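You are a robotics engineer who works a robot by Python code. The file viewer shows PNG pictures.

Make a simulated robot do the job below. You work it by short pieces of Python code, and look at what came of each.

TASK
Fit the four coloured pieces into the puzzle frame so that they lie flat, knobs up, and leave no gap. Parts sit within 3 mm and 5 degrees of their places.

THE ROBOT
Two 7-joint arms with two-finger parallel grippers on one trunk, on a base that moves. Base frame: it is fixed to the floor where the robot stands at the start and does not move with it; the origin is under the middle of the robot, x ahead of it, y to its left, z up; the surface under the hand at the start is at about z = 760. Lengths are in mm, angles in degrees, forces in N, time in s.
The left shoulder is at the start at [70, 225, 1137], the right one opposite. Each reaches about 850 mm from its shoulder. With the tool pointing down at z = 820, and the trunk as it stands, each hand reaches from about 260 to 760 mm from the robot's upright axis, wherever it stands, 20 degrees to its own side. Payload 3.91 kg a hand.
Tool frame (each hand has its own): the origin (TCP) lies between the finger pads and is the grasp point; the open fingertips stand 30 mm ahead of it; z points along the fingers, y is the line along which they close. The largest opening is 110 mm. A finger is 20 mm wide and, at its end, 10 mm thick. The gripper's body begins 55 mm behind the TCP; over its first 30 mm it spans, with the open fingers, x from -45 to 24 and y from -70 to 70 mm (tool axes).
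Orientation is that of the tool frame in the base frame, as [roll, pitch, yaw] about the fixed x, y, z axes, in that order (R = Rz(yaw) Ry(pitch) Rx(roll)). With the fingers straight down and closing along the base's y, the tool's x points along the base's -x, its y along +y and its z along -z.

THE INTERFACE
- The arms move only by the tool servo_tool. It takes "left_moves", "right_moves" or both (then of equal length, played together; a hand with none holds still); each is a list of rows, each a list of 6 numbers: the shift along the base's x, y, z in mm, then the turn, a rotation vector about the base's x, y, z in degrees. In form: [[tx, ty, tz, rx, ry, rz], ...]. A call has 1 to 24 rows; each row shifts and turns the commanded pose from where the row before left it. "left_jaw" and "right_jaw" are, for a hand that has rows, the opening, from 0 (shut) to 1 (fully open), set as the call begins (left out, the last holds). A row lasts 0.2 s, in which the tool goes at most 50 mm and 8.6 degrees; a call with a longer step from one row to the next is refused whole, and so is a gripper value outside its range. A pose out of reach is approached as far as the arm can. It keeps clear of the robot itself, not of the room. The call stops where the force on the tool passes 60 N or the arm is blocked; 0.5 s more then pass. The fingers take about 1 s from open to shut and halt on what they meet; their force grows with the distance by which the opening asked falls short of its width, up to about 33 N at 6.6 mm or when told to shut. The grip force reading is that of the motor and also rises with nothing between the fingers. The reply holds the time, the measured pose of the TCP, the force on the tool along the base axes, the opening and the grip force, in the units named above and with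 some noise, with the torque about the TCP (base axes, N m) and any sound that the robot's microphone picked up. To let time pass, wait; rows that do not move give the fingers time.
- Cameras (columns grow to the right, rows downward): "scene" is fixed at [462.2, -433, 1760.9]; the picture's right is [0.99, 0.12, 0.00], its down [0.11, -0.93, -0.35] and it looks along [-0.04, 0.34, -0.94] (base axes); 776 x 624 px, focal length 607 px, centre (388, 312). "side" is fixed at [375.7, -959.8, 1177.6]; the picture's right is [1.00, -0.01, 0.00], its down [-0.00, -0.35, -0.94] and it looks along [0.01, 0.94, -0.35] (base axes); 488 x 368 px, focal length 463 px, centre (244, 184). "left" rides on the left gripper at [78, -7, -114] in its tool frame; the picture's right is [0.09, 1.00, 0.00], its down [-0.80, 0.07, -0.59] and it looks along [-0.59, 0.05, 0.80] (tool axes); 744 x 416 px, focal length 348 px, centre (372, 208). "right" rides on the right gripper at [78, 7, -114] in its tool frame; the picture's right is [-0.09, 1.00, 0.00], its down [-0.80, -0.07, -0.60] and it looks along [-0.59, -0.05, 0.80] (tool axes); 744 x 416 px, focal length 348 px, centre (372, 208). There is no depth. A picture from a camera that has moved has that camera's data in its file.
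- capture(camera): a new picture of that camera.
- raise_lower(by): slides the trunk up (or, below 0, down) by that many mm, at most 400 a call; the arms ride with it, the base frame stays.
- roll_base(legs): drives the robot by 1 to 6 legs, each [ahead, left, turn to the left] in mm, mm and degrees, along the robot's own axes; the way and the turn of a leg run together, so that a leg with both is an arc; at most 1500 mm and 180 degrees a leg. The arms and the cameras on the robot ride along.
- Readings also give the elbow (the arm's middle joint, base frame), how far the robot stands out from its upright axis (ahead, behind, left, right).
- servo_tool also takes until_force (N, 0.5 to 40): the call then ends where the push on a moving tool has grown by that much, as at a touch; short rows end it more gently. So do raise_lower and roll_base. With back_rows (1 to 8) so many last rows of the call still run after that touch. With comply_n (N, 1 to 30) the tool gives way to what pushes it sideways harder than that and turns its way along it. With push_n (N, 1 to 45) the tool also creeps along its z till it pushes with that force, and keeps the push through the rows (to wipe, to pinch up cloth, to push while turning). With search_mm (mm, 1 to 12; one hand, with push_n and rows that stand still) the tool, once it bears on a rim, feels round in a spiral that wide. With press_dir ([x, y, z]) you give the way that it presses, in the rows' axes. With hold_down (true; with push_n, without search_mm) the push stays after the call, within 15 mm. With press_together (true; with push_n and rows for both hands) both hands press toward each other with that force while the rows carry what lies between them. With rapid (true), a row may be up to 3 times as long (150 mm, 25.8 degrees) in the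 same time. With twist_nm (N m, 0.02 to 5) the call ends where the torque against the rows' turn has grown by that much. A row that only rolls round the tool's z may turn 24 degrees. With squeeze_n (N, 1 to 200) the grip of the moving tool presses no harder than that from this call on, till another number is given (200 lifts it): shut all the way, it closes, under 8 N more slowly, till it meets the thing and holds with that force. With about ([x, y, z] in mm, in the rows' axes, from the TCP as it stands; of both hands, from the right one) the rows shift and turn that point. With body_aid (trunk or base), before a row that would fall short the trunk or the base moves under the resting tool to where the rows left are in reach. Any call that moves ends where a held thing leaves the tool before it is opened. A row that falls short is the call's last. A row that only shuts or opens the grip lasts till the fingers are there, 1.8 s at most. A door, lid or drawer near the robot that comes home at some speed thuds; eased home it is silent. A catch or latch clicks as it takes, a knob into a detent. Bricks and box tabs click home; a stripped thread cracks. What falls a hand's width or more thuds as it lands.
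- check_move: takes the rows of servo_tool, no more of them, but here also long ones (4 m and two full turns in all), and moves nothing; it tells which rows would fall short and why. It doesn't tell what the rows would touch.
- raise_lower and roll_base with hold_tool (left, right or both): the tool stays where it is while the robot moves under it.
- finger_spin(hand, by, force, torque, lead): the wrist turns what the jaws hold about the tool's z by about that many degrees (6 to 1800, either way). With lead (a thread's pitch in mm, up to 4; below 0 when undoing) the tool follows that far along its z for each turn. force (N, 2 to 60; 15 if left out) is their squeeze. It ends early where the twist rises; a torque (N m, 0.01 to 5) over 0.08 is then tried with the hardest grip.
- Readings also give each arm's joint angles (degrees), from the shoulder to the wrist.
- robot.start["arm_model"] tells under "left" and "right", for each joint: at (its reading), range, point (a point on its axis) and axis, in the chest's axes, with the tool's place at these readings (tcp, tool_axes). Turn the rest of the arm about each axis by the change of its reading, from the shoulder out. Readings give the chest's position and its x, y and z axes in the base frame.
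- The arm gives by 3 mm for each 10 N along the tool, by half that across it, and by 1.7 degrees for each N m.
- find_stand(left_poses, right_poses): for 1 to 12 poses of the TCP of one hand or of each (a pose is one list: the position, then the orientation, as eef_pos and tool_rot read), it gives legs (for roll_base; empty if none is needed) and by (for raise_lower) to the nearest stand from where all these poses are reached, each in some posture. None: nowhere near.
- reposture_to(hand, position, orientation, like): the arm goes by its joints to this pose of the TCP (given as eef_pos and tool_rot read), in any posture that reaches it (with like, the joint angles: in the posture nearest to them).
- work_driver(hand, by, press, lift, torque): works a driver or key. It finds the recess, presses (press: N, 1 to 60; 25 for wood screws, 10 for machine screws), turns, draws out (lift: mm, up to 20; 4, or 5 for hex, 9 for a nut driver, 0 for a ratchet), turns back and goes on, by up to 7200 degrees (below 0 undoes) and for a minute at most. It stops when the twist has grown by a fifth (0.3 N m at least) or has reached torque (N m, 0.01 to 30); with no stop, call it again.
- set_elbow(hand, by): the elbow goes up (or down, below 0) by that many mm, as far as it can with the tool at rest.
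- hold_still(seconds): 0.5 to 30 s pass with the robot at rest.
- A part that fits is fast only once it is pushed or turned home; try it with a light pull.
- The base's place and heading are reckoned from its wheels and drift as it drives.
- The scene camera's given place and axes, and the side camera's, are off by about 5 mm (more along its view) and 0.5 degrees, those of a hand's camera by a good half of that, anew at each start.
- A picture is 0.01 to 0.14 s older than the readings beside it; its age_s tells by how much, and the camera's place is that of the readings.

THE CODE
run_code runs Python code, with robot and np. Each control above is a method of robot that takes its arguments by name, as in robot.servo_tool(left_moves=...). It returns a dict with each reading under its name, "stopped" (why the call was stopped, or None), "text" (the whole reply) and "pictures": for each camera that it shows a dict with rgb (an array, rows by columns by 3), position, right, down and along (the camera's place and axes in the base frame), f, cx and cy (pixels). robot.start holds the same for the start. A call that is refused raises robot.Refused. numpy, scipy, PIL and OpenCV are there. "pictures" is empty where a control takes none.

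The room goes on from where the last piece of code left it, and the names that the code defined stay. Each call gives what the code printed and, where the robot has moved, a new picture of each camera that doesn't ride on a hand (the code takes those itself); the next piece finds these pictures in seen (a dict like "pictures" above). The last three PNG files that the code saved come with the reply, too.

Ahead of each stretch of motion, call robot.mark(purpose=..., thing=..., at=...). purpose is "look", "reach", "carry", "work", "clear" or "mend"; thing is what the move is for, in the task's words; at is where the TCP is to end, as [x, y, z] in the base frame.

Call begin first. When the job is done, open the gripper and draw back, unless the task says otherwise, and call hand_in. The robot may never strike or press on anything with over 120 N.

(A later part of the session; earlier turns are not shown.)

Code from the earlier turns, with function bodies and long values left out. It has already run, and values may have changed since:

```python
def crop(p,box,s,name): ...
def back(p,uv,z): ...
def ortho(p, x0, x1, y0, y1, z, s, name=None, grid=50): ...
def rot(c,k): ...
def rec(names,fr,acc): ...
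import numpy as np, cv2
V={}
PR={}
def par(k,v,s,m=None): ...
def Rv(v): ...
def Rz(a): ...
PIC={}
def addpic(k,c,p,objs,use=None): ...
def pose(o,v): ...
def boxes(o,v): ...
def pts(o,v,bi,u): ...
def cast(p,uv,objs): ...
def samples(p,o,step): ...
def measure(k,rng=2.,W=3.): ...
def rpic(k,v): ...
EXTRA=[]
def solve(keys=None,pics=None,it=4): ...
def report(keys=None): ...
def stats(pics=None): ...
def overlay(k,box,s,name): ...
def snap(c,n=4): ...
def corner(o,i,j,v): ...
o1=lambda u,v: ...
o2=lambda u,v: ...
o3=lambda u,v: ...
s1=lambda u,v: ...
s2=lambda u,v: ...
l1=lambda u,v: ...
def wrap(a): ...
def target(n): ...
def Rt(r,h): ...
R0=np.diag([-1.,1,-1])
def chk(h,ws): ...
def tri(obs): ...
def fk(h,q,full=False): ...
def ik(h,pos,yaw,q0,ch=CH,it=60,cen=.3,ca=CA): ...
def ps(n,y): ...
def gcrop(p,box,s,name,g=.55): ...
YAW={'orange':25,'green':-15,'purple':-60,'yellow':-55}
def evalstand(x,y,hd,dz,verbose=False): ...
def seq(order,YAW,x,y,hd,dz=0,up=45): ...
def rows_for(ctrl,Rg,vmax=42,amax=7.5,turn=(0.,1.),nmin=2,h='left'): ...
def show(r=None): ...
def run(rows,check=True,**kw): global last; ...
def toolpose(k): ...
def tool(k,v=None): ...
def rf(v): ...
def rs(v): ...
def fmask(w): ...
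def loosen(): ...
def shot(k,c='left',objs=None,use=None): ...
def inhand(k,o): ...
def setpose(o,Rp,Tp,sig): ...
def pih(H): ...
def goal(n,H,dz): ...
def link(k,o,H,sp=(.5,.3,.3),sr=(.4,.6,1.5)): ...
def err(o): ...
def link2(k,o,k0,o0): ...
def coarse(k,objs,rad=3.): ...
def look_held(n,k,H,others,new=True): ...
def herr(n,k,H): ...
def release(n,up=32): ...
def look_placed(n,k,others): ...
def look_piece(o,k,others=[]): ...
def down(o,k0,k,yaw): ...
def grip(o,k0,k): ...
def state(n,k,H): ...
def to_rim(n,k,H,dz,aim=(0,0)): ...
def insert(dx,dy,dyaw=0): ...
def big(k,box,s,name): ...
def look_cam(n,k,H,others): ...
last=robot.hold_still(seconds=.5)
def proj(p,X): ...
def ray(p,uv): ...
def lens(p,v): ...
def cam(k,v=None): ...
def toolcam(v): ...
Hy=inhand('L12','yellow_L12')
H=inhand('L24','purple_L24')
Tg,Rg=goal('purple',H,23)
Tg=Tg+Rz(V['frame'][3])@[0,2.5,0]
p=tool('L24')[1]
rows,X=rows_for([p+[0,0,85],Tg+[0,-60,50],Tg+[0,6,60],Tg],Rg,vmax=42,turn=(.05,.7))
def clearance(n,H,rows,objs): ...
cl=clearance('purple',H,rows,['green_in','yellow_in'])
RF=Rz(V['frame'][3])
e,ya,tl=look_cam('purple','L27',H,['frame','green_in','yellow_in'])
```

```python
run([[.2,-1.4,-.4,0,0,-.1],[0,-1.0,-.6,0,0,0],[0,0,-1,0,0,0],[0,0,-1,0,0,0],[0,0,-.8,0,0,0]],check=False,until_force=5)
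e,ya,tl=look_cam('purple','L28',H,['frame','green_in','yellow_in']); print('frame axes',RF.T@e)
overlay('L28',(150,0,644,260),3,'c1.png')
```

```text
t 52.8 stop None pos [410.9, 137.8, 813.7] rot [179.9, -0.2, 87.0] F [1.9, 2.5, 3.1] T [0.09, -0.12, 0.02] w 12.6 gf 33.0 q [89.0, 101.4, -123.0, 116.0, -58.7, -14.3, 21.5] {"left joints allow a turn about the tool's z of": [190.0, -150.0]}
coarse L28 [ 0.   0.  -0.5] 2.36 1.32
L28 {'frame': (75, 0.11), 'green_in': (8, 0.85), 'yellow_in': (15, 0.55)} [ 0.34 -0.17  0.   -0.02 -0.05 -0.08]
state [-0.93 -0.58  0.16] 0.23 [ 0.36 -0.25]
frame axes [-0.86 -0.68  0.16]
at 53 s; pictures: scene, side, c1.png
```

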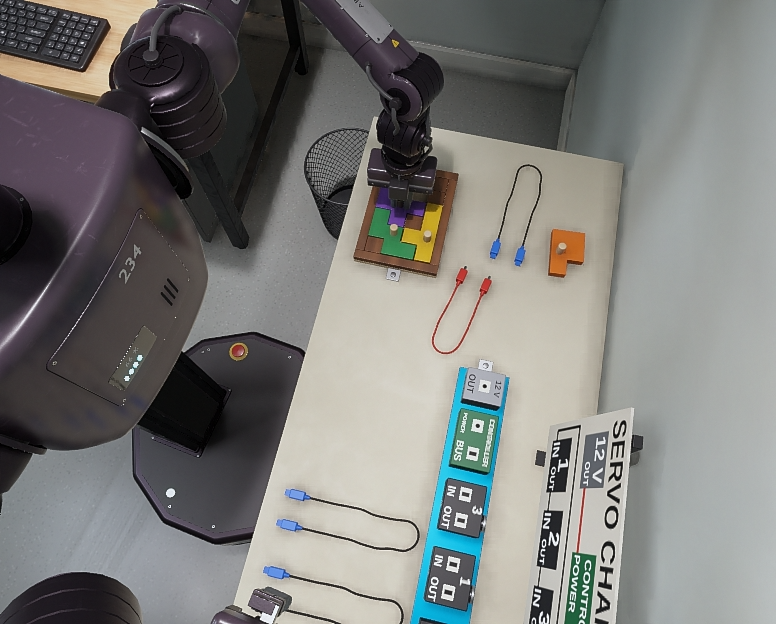

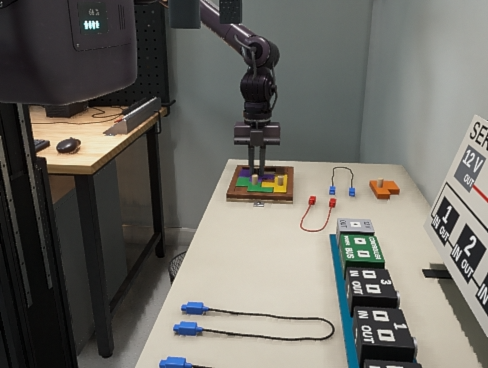

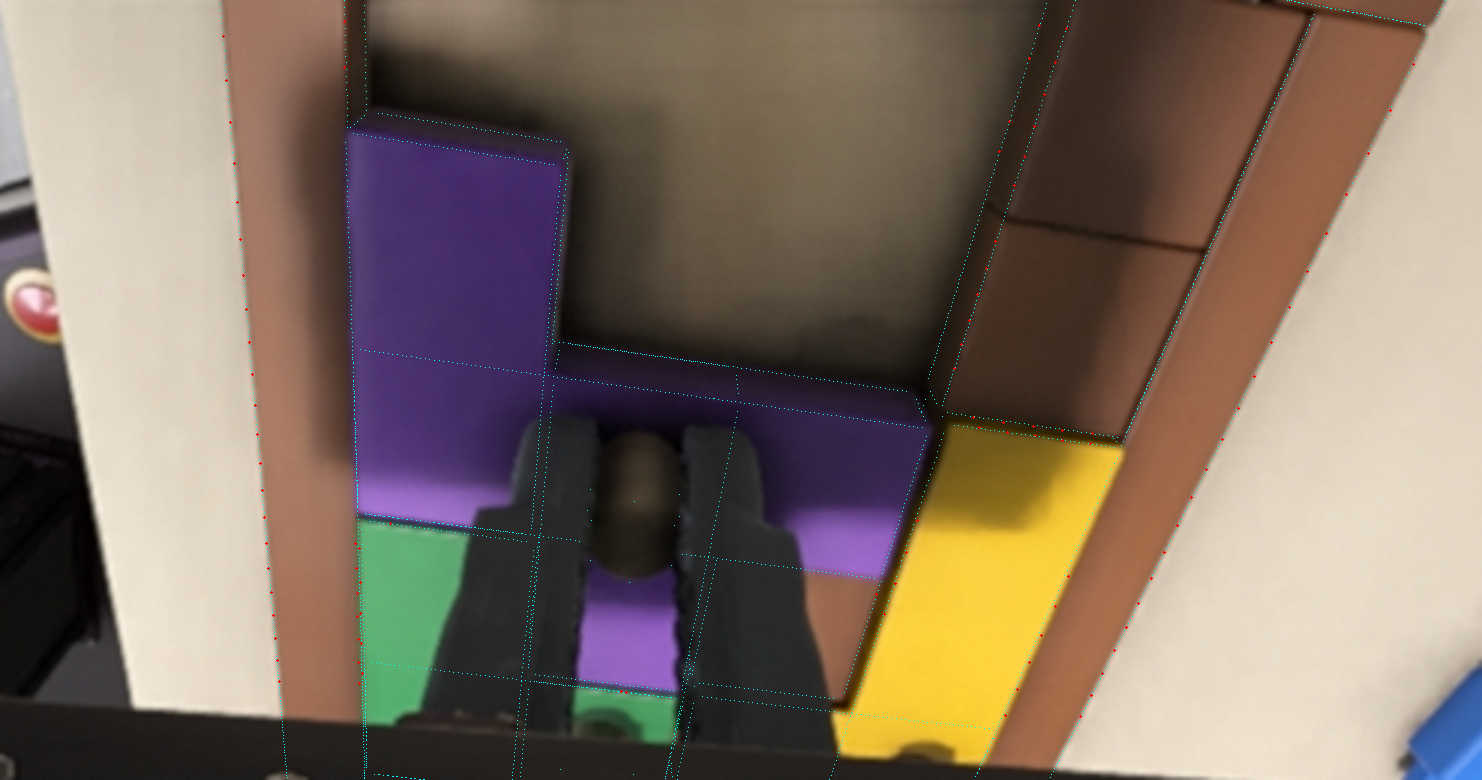

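```python
release('purple'); look_placed('purple','L29',['frame','green_in','yellow_in']); overlay('L29',(50,0,644,260),2,'c1.png')
YAW['orange']=-2
g=V['orange_0']; p=np.array(last['left_eef_pos']); Tg=np.array([g[0],g[1],840]); T,a=target('orange'); d=wrap(a-g[3])
t=chk('left',[(g[0],g[1],860,-2),(g[0],g[1],804,-2),(g[0],g[1],880,-2),(T[0],T[1],875,-2+d),(T[0],T[1],812,-2+d)])['text']; print(t); assert t.startswith('every')
rows,X=rows_for([p+[10,0,30],Tg+[0,0,45],Tg],Rz(YAW['orange'])@R0,vmax=46,amax=8.3); print(X.round())
robot.mark(purpose='reach',thing='orange piece',at=[float(g[0]),float(g[1]),806])
run(rows); look_piece('orange_0','L30'); overlay('L30',(100,0,644,280),2,'c2.png')
```

```text
t 55.6 stop None pos [409.3, 136.8, 843.9] rot [-180.0, 0.0, 86.5] F [-0.1, 0.2, 0.2] T [-0.03, 0.01, 0.0] w 36.4 gf 0.1 q [89.8, 105.3, -117.5, 119.7, -65.5, -13.3, 21.9] {"left joints allow a turn about the tool's z of": [190.0, -150.0]}
coarse L29 [ 0.   1.  -0.5] 2.14 1.38
L29 {'purple_in': (71, 0.35), 'frame': (73, 0.16), 'green_in': (25, 0.08), 'yellow_in': (22, 0.49)} [-0.12 -0.74 -0.16  0.02 -0.03  0.04]
purple_in minus target [-0.61 -0.08  0.7 ] yaw 0.14 tilt [0.04 0.  ]
every row is in reach
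[[408. 138. 843.]
 [414. 137. 849.]
 [430. 134. 855.]
 [453. 130. 861.]
 [481. 124. 865.]
 [509. 119. 867.]
 [537. 113. 869.]
 [566. 108. 870.]
 [594. 102. 869.]
 [622.  97. 868.]
 [650.  91. 865.]
 [675.  86. 860.]
 [694.  82. 854.]
 [703.  80. 846.]
 [705.  80. 840.]]
t 59.3 stop None pos [708.4, 79.8, 843.3] rot [-179.7, -0.2, 178.0] F [-1.2, -0.4, -0.3] T [-0.02, -0.01, 0.01] w 36.4 gf 0.1 q [82.7, 45.9, -107.6, 47.2, -69.4, 11.7, 106.3] {"left joints allow a turn about the tool's z of": [300.0, -70.0]}
coarse L30 [-1.  -0.5 -1. ] 1.94 1.07
L30 {'orange_0': (79, 0.15)} [-0.28 -1.23  1.07  0.13 -0.04  0.01]
knob minus tcp [ -3.17   0.09 -34.2 ]
at 59 s; pictures: scene, side, c1.png, c2.png
```

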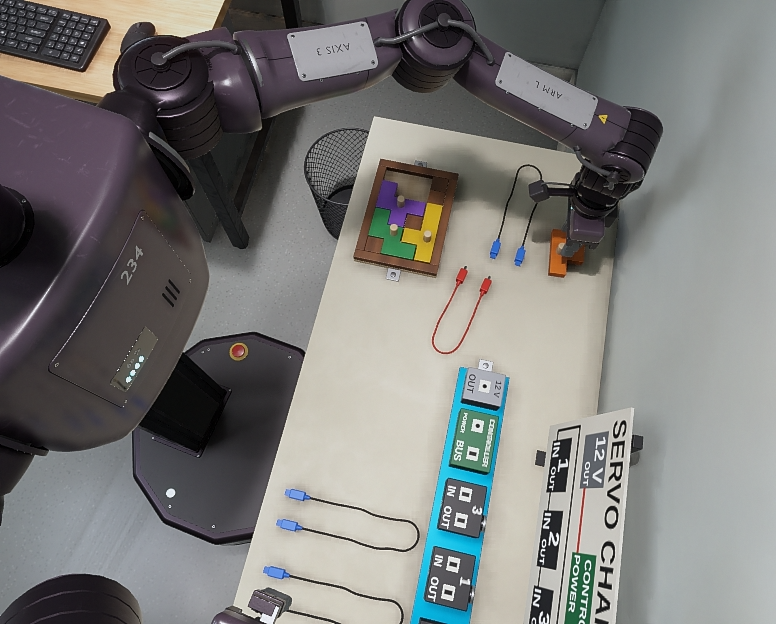

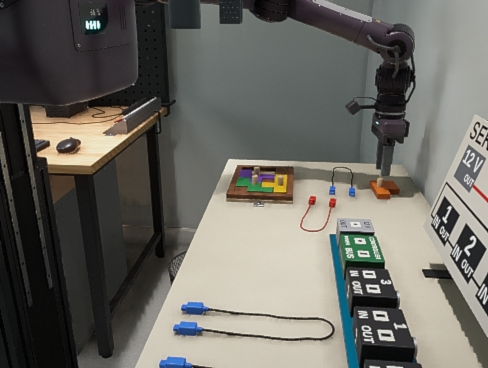

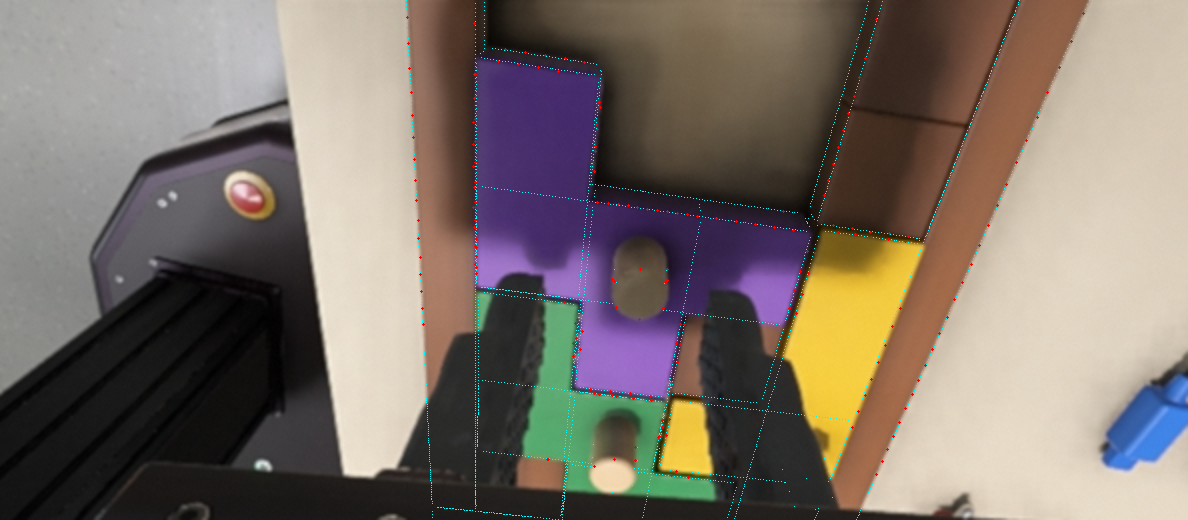

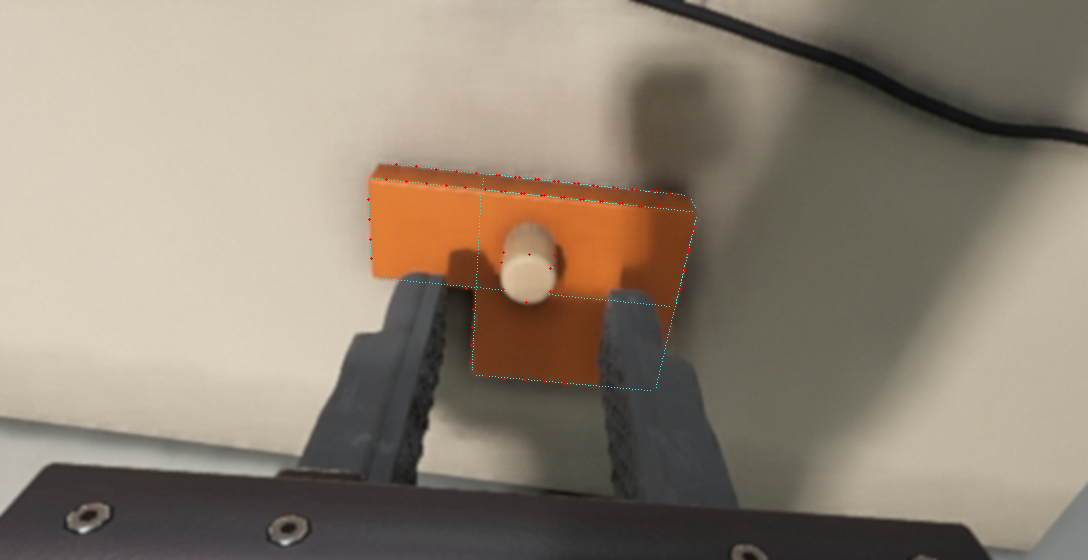

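```python
shot('S30','scene',use=['frame','green_in','yellow_in','purple_in']); shot('D30','side',use=['frame','green_in','yellow_in','purple_in'])
d=pose('orange_0',V)[1]+[0,0,V['t'][0]+34.5]-tool('L30')[1]
w=-np.degrees(np.cross([0,0,1],-Rt(last,'left')[:,2]))*.4; print(w)
run([[d[0]*a,d[1]*a,d[2]*b,w[0]*a,w[1]*a,0] for a,b in((.6,.3),(.4,.42),(0,.28))]); look_piece('orange_0','L31')
H=grip('orange_0','L31','L32')
m,s=PR['purple_in']; m[2]=8; s[2]=.05; s[4:]=.03
for rng in(1.5,1.2):
    for k in('S30','D30','L29'): measure(k,rng)
    solve(['purple_in','green_in','yellow_in','n_L29'],['S30','D30','L29','L21'])
for n in('green','yellow','purple'): err(n+'_in')
```

```text
[ 0.12 -0.08 -0.  ]
t 60.4 stop None pos [703.9, 80.2, 809.3] rot [-179.9, 0.2, 178.1] F [-0.5, -0.6, -0.5] T [0.01, 0.02, -0.02] w 36.4 gf 0.1 q [79.9, 44.4, -110.5, 45.9, -64.2, 13.4, 108.1] {"left joints allow a turn about the tool's z of": [300.0, -80.0]}
coarse L31 [ 0.5  0.  -1. ] 1.93 1.02
L31 {'orange_0': (70, 0.19)} [-0.31  0.22  1.66  0.11  0.02 -0.07]
knob minus tcp [ 0.71  0.24 -1.45]
t 61.3 stop None pos [704.3, 80.3, 807.7] rot [-179.9, 0.2, 178.1] F [-0.8, 0.8, 0.3] T [0.0, 0.0, -0.01] w 12.6 gf 33.4 q [79.7, 44.2, -110.6, 45.3, -64.1, 13.7, 107.8] {'left_mean force': [-0.1, -0.03, 0.19], 'right_mean force': [0.12, -0.16, -0.29], "left joints allow a turn about the tool's z of": [300.0, -80.0]}
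coarse L32 [ 0.   0.  -1.5] 1.94 1.14
L32 {'orange_L32': (67, 0.1)} [ 0.01 -0.77  1.05  0.1   0.01  0.  ]
orange_0 [705.2, 79.72, -0.02, -2.54, 0.0, -0.0] +- [0.33, 0.38, 0.05, 0.09, 0.04, 0.05]
orange_L32 [705.14, 79.66, 0.05, -2.52, -0.01, -0.3] +- [0.9, 0.91, 0.2, 0.15, 0.19, 0.16]
in hand: pos [-0.29  0.12 47.04] rot [ 0.2  -0.31 -0.61]
green_in minus target [-0.64 -0.61  0.18] yaw -0.0 tilt [ 0.01 -0.  ]
yellow_in minus target [0.63 0.49 0.19] yaw 0.1 tilt [ 0.01 -0.  ]
purple_in minus target [-0.76 -0.25  0.27] yaw 0.14 tilt [0. 0.]
at 61 s; pictures: scene, side, c1.png
```

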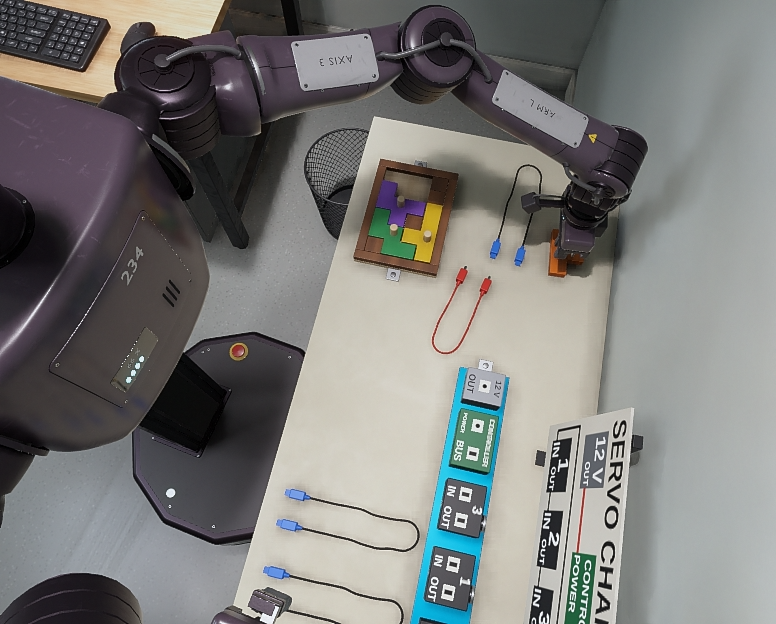

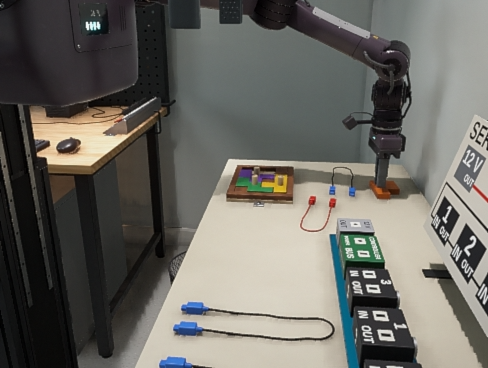

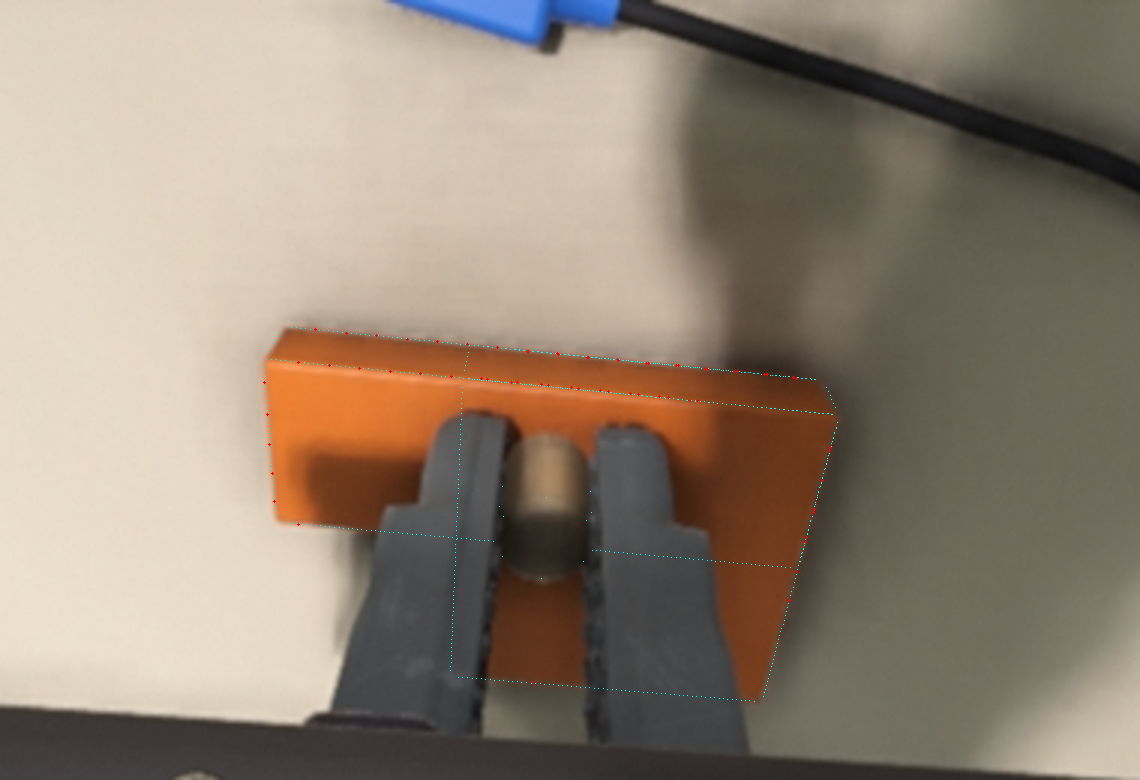

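```python
Tg,Rg=goal('orange',H,23); p=tool('L32')[1]; last['left_eef_pos']=list(p)
rows,X=rows_for([p+[0,0,85],Tg+[0,4,65],Tg],Rg,vmax=42,amax=8.4,turn=(.02,.95)); print(X.round())
cl=clearance('orange',H,rows,['green_in','yellow_in','purple_in']); print('clear',cl); assert cl>7.5
robot.mark(purpose='carry',thing='orange piece',at=[float(x) for x in goal('orange',H,0)[0]])
run(rows)
OT=['frame','purple_in','yellow_in']
o=look_held('orange','L33',H,OT); e,ya,tl=state('orange','L33',H); print('frame axes',RF.T@e)
overlay('L33',(150,0,644,260),3,'c1.png')
```

```text
[[705.  80. 806.]
 [704.  80. 814.]
 [698.  83. 827.]
 [684.  89. 842.]
 [662.  98. 855.]
 [637. 109. 864.]
 [612. 120. 871.]
 [587. 130. 875.]
 [561. 141. 878.]
 [535. 152. 879.]
 [509. 163. 878.]
 [484. 174. 875.]
 [458. 184. 870.]
 [438. 192. 862.]
 [425. 197. 852.]
 [420. 199. 842.]
 [419. 199. 837.]]
clear 8.349854735823955
t 64.8 stop None pos [419.4, 199.2, 839.9] rot [179.9, 0.0, 84.4] F [0.3, 0.8, -0.9] T [0.0, 0.01, 0.0] w 12.6 gf 33.3 q [92.8, 108.6, -118.5, 109.7, -65.5, -9.4, 7.8] {"left joints allow a turn about the tool's z of": [180.0, -170.0]}
coarse L33 [1.5 1.  1. ] 2.05 1.19
L33 {'orange_L33': (55, 0.17), 'frame': (123, 0.15), 'purple_in': (4, 0.22), 'yellow_in': (7, 0.11)} [ 1.15 -0.27 -1.51 -0.02  0.04  0.02]
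in hand: pos [ 0.16 -0.02 47.05] rot [ 0.31  1.93 -0.58]
orange_L33 minus target [ 0.38  1.73 24.68] yaw 0.22 tilt [ 1.86 -0.7 ]
state [ 0.43  1.5  24.68] 0.21 [-0.35 -0.35]
frame axes [ 0.26  1.54 24.68]
at 65 s; pictures: scene, side, c1.png
```

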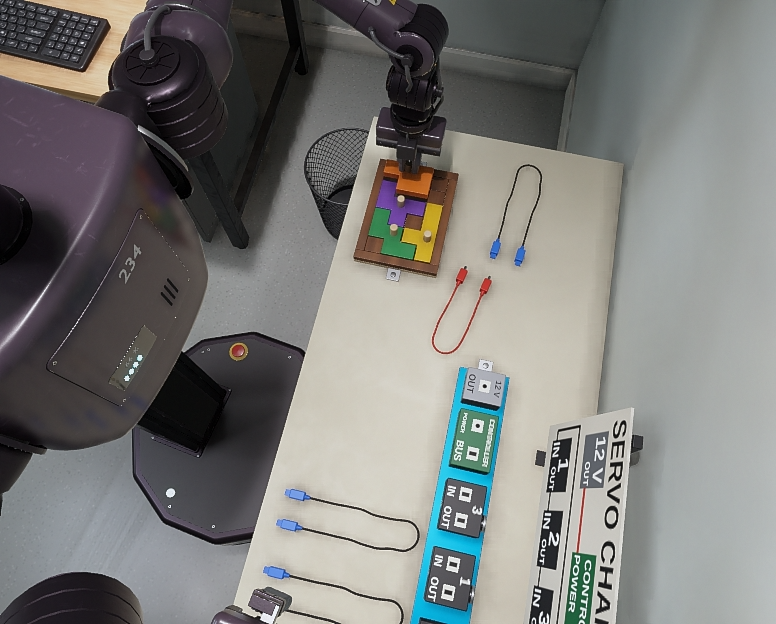

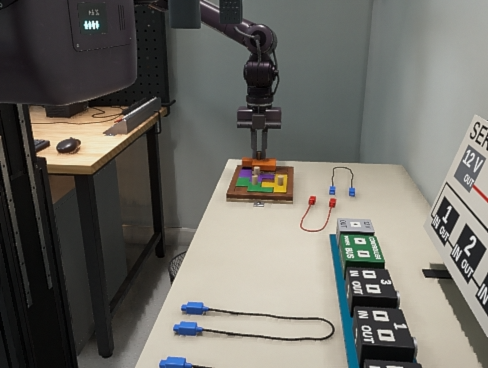

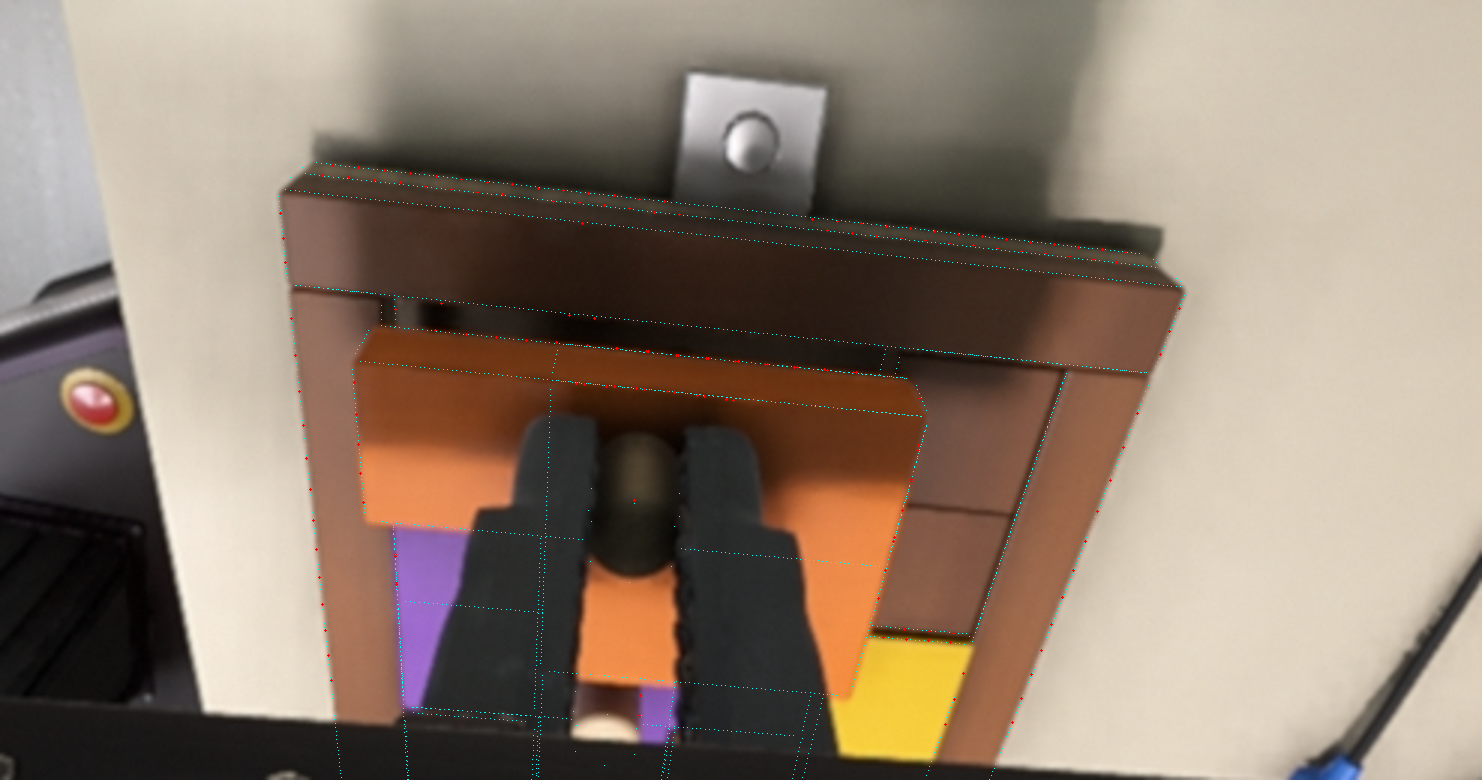

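```python
def edgepos(k,u0,u1,v0,v1):
    a=PIC[k]['p']['rgb'][v0:v1,u0:u1].astype(float).mean(1); f=(a[:,0]-a[:,2]); f=(f-f[:2].mean())/(f[-2:].mean()-f[:2].mean())
    return round(v1-f.sum(),2)
for b in[(280,298,168,182),(346,352,221,235),(366,373,223,237),(429,433,226,239),(290,300,104,116),(400,410,115,127)]:
    print(b,[edgepos(k,*b) for k in('L32','L33')])
a=np.vstack([PIC[k]['p']['rgb'][100:245,255:475] for k in('L32','L33')]); crop(dict(rgb=np.hstack([PIC[k]['p']['rgb'][100:245,330:470] for k in('L32','L33')])),(0,0,280,145),5,'c3.png')
def multi(n,k,H):
    o=n+'_'+k; ks,kd='S'+k[1:],'D'+k[1:]; shot(ks,'scene',use=[o]); shot(kd,'side',use=[o])
    R,T=tool(k); setpose(o,R@H[0],R@H[1]+T,[9]*6)
    for kk in(ks,kd):
        m=np.zeros(PIC[kk]['mask'].shape,np.uint8)
        for xs,ys,zs in(((-10,10),(-17,17),(-55,30)),((-10,10),(-24,24),(-55,13)),((-45,24),(-60,60),(-150,-55))):
            cv2.fillConvexPoly(m,cv2.convexHull((proj(cam(kk),np.array([[x,y,z] for x in xs for y in ys for z in zs])@R.T+T)-.5).round().astype(np.int32)),1)
        PIC[kk]['mask']=m>0
    EXTRA[:]=[e for e in EXTRA if 'n_'+k not in e[1]]; EXTRA.append(link(k,o,H,(1,.3,1.5),(.3,.4,1)))
    for rng in(1.5,1.2,1.2):
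        for kk in(k,ks,kd): measure(kk,rng)
        solve([o,'n_'+k],[k,ks,kd],it=6)
    stats([k,ks,kd]); pih(inhand(k,o)); err(o); print('frame axes',RF.T@(pose(o,V)[1]-target(n)[0]))
multi('orange','L33',H)
big('S33',(370,150,450,215),13,'c1.png'); big('D33',(228,150,298,195),15,'c2.png')
```

```text
(280, 298, 168, 182) [np.float64(175.38), np.float64(176.09)]
(346, 352, 221, 235) [np.float64(226.78), np.float64(227.61)]
(366, 373, 223, 237) [np.float64(228.64), np.float64(228.79)]
(429, 433, 226, 239) [np.float64(233.3), np.float64(231.3)]
(290, 300, 104, 116) [np.float64(111.65), np.float64(110.27)]
(400, 410, 115, 127) [np.float64(122.59), np.float64(121.53)]
L33 {'orange_L33': (57, 0.25), 'frame': (123, 0.2), 'purple_in': (4, 0.28), 'yellow_in': (7, 0.1)} [ 0.95 -0.21 -1.44  0.    0.08  0.04]
S33 {'orange_L33': (27, 0.49)} 0
D33 {'orange_L33': (10, 0.31)} 0
in hand: pos [-0.03 -0.02 47.35] rot [ 0.29  1.43 -0.55]
orange_L33 minus target [ 0.32  1.51 24.33] yaw 0.27 tilt [ 1.39 -0.68]
frame axes [ 0.15  1.54 24.33]
at 65 s; pictures: c3.png, c1.png, c2.png
```

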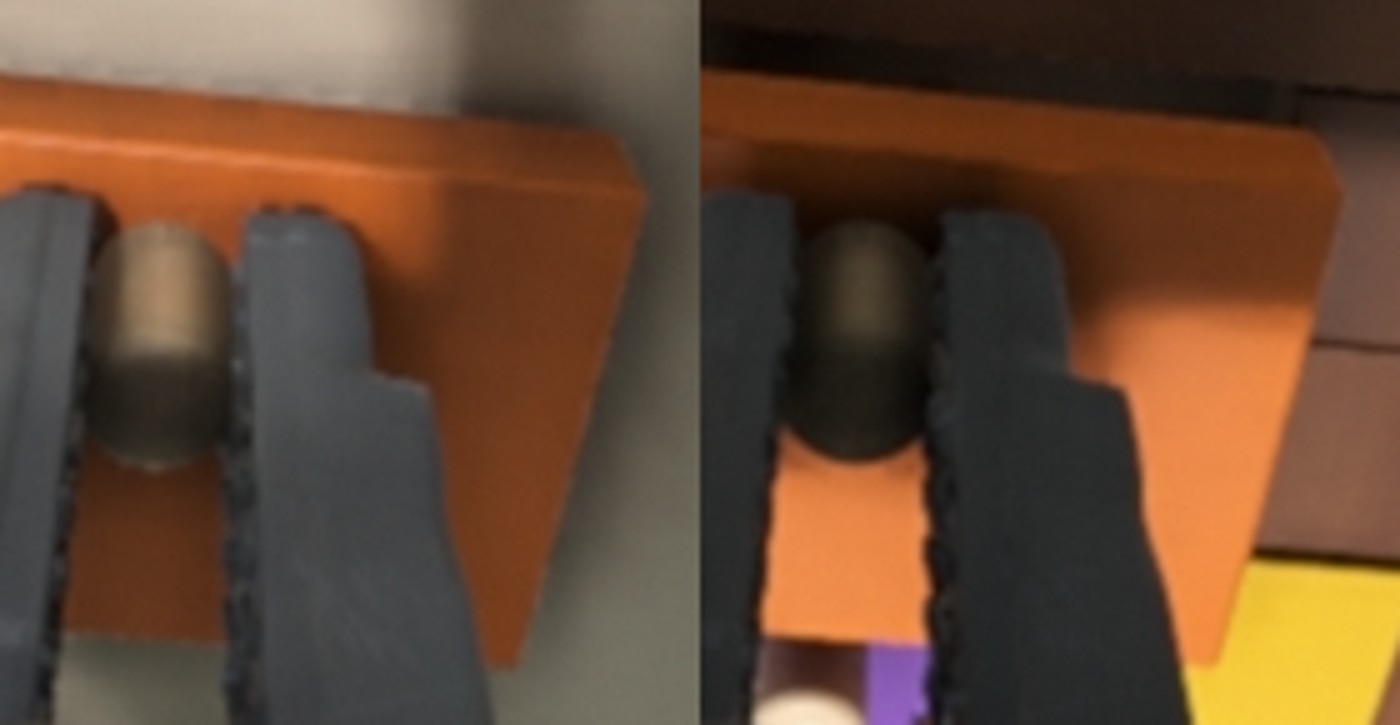

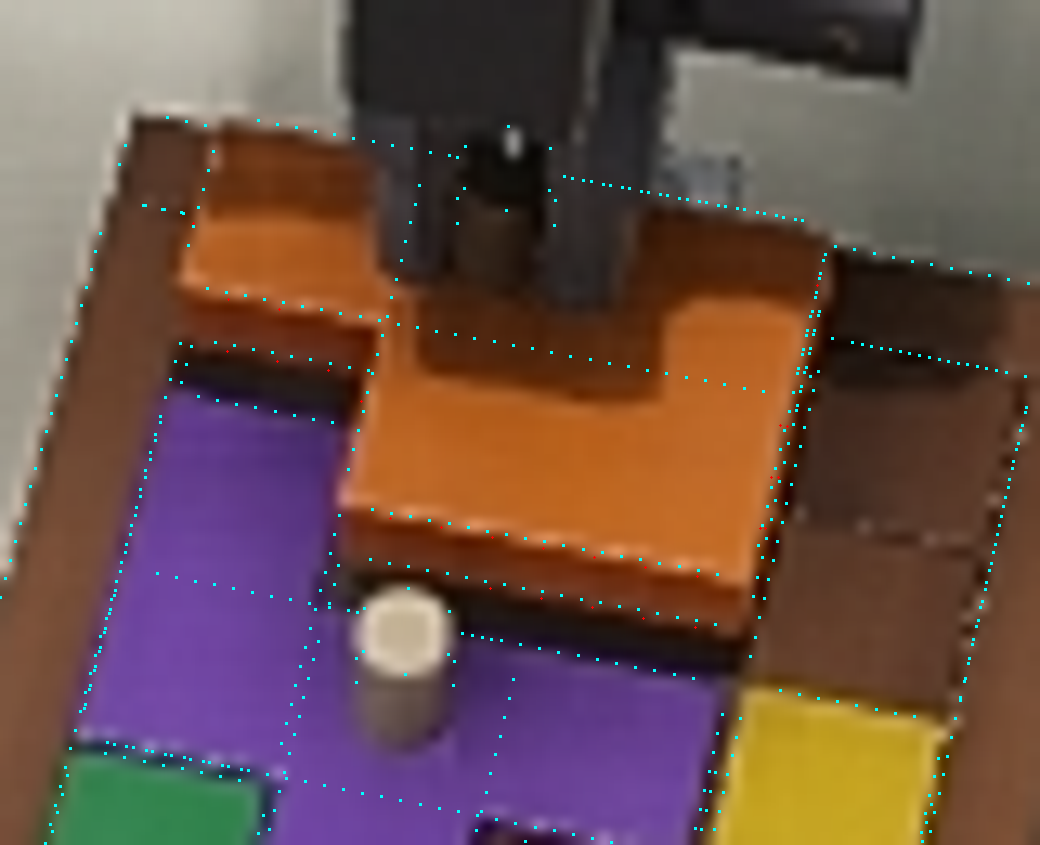

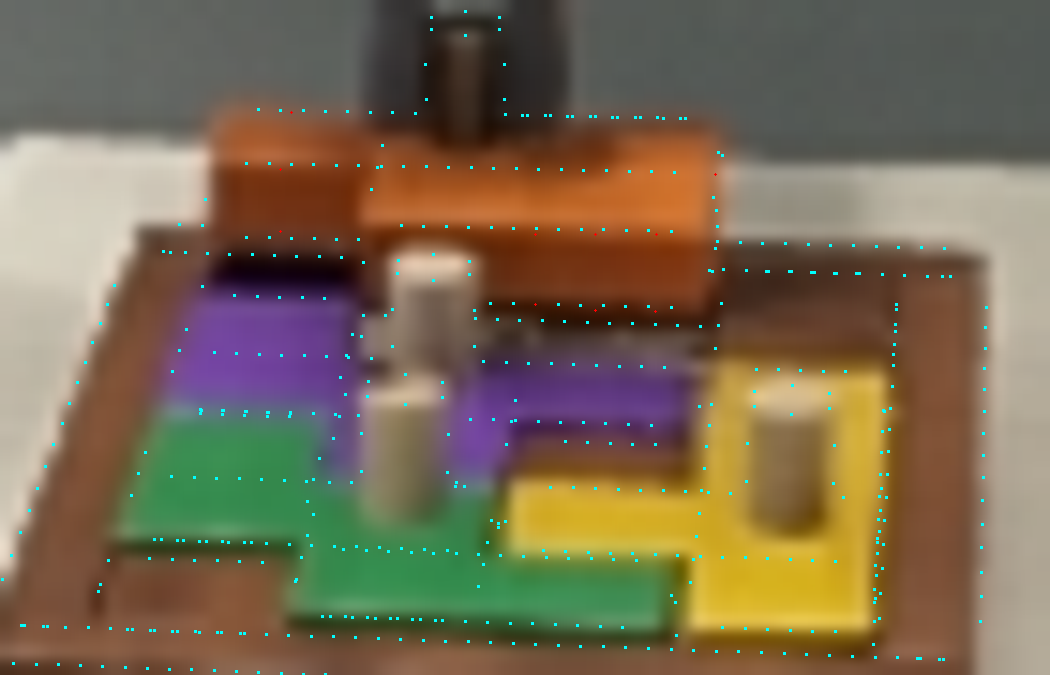

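```python
run([[.15,-.55,-5,.1,.1,-.1],[.05,-.25,-4.2,0,0,-.05]],check=False)
e,ya,tl=look_cam('orange','L34',H,OT); print('frame axes',RF.T@e)
overlay('L34',(200,40,594,260),3,'c1.png'); gcrop(PIC['L34']['p'],(235,70,505,240),5,'c3.png',.55)
```

```text
t 66.1 stop None pos [419.8, 198.5, 828.8] rot [179.9, 0.1, 84.1] F [0.2, 0.5, -1.0] T [0.0, 0.04, 0.0] w 12.6 gf 32.7 q [92.1, 107.2, -120.2, 108.8, -63.2, -9.4, 7.5] {"left joints allow a turn about the tool's z of": [180.0, -170.0]}
coarse L34 [0.5 0.  0. ] 2.13 1.26
L34 {'frame': (112, 0.08), 'purple_in': (4, 0.12), 'yellow_in': (6, 0.19)} [ 0.26 -0.3  -0.02 -0.06  0.01 -0.02]
state [ 1.35 -0.32 14.08] -0.22 [-0.44 -0.19]
frame axes [ 1.38 -0.16 14.08]
at 66 s; pictures: scene, side, c1.png, c3.png
```

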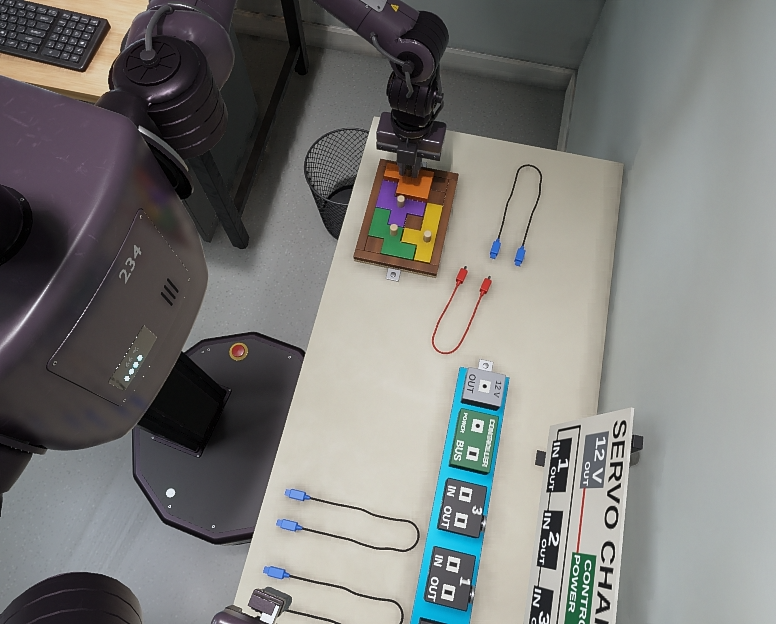

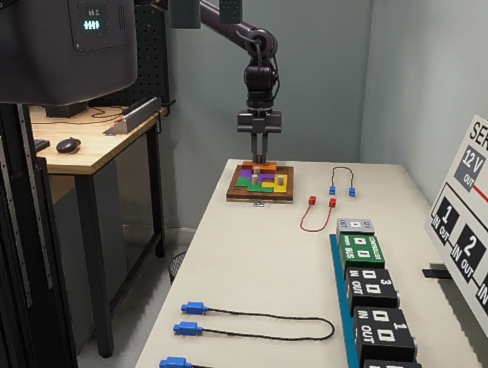

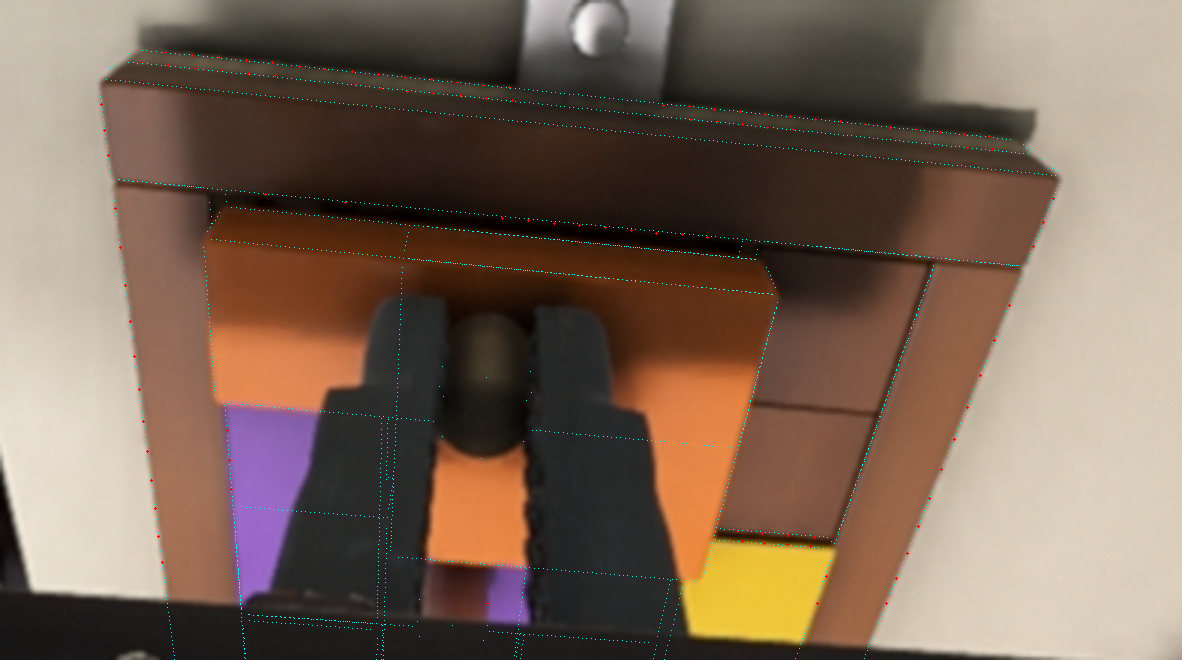

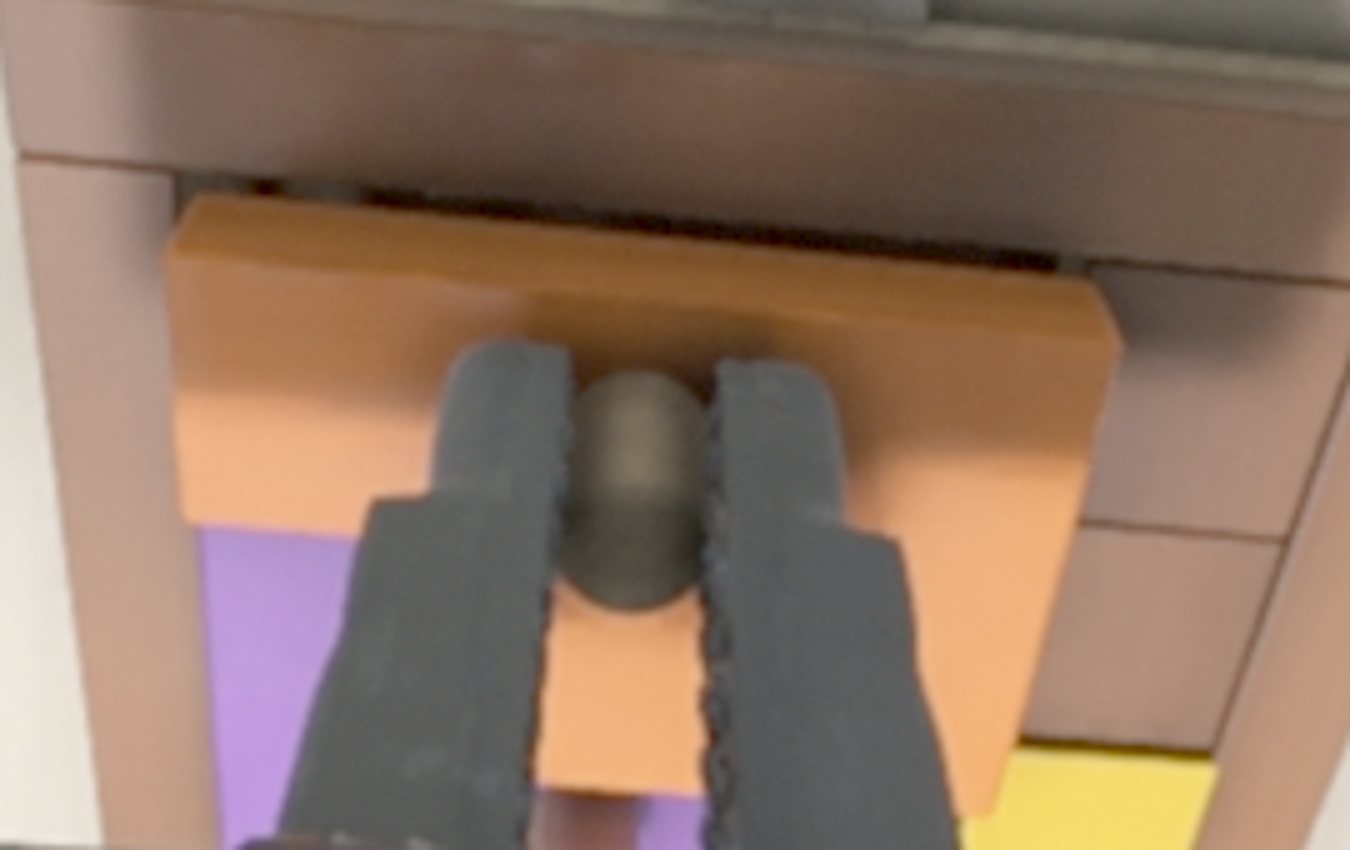

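```python
run([[-1.0,.4,-.3,.1,0,.1],[-.3,.05,-.9,0,0,0]]+[[0,0,-z,0,0,0] for z in(1.2,1.5,2.5,3,3,2,1.3)],check=False,until_force=5)
e,ya,tl=look_cam('orange','L35',H,OT); print('frame axes',RF.T@e)
overlay('L35',(200,40,594,260),3,'c1.png'); gcrop(PIC['L35']['p'],(235,70,505,240),5,'c3.png',.55)
```

```text
t 68.6 stop stopped in row 9 (left hand): the force on the tool changed by as much as was asked; the commanded pose now lies on the row's line, as far along as the tool got pos [418.3, 199.0, 816.7] rot [-179.8, -0.1, 84.4] F [0.6, 0.5, 0.0] T [-0.01, -0.01, -0.03] w 12.6 gf 33.5 q [91.0, 105.7, -122.2, 107.5, -60.1, -9.2, 7.7] {"left joints allow a turn about the tool's z of": [180.0, -170.0], 'stopped in row 9 (left hand)': "the force on the tool changed by as much as was asked; the commanded pose now lies on the row's line, as far along as the tool got"}
coarse L35 [-0.5  0.5  1. ] 2.15 1.25
L35 {'frame': (133, 0.1), 'purple_in': (8, 0.25), 'yellow_in': (4, 0.08)} [-0.48  0.01 -0.95 -0.04  0.01 -0.  ]
state [0.21 0.72 0.96] 0.09 [-0.39 -0.  ]
frame axes [0.13 0.74 0.96]
at 69 s; pictures: scene, side, c1.png, c3.png
```

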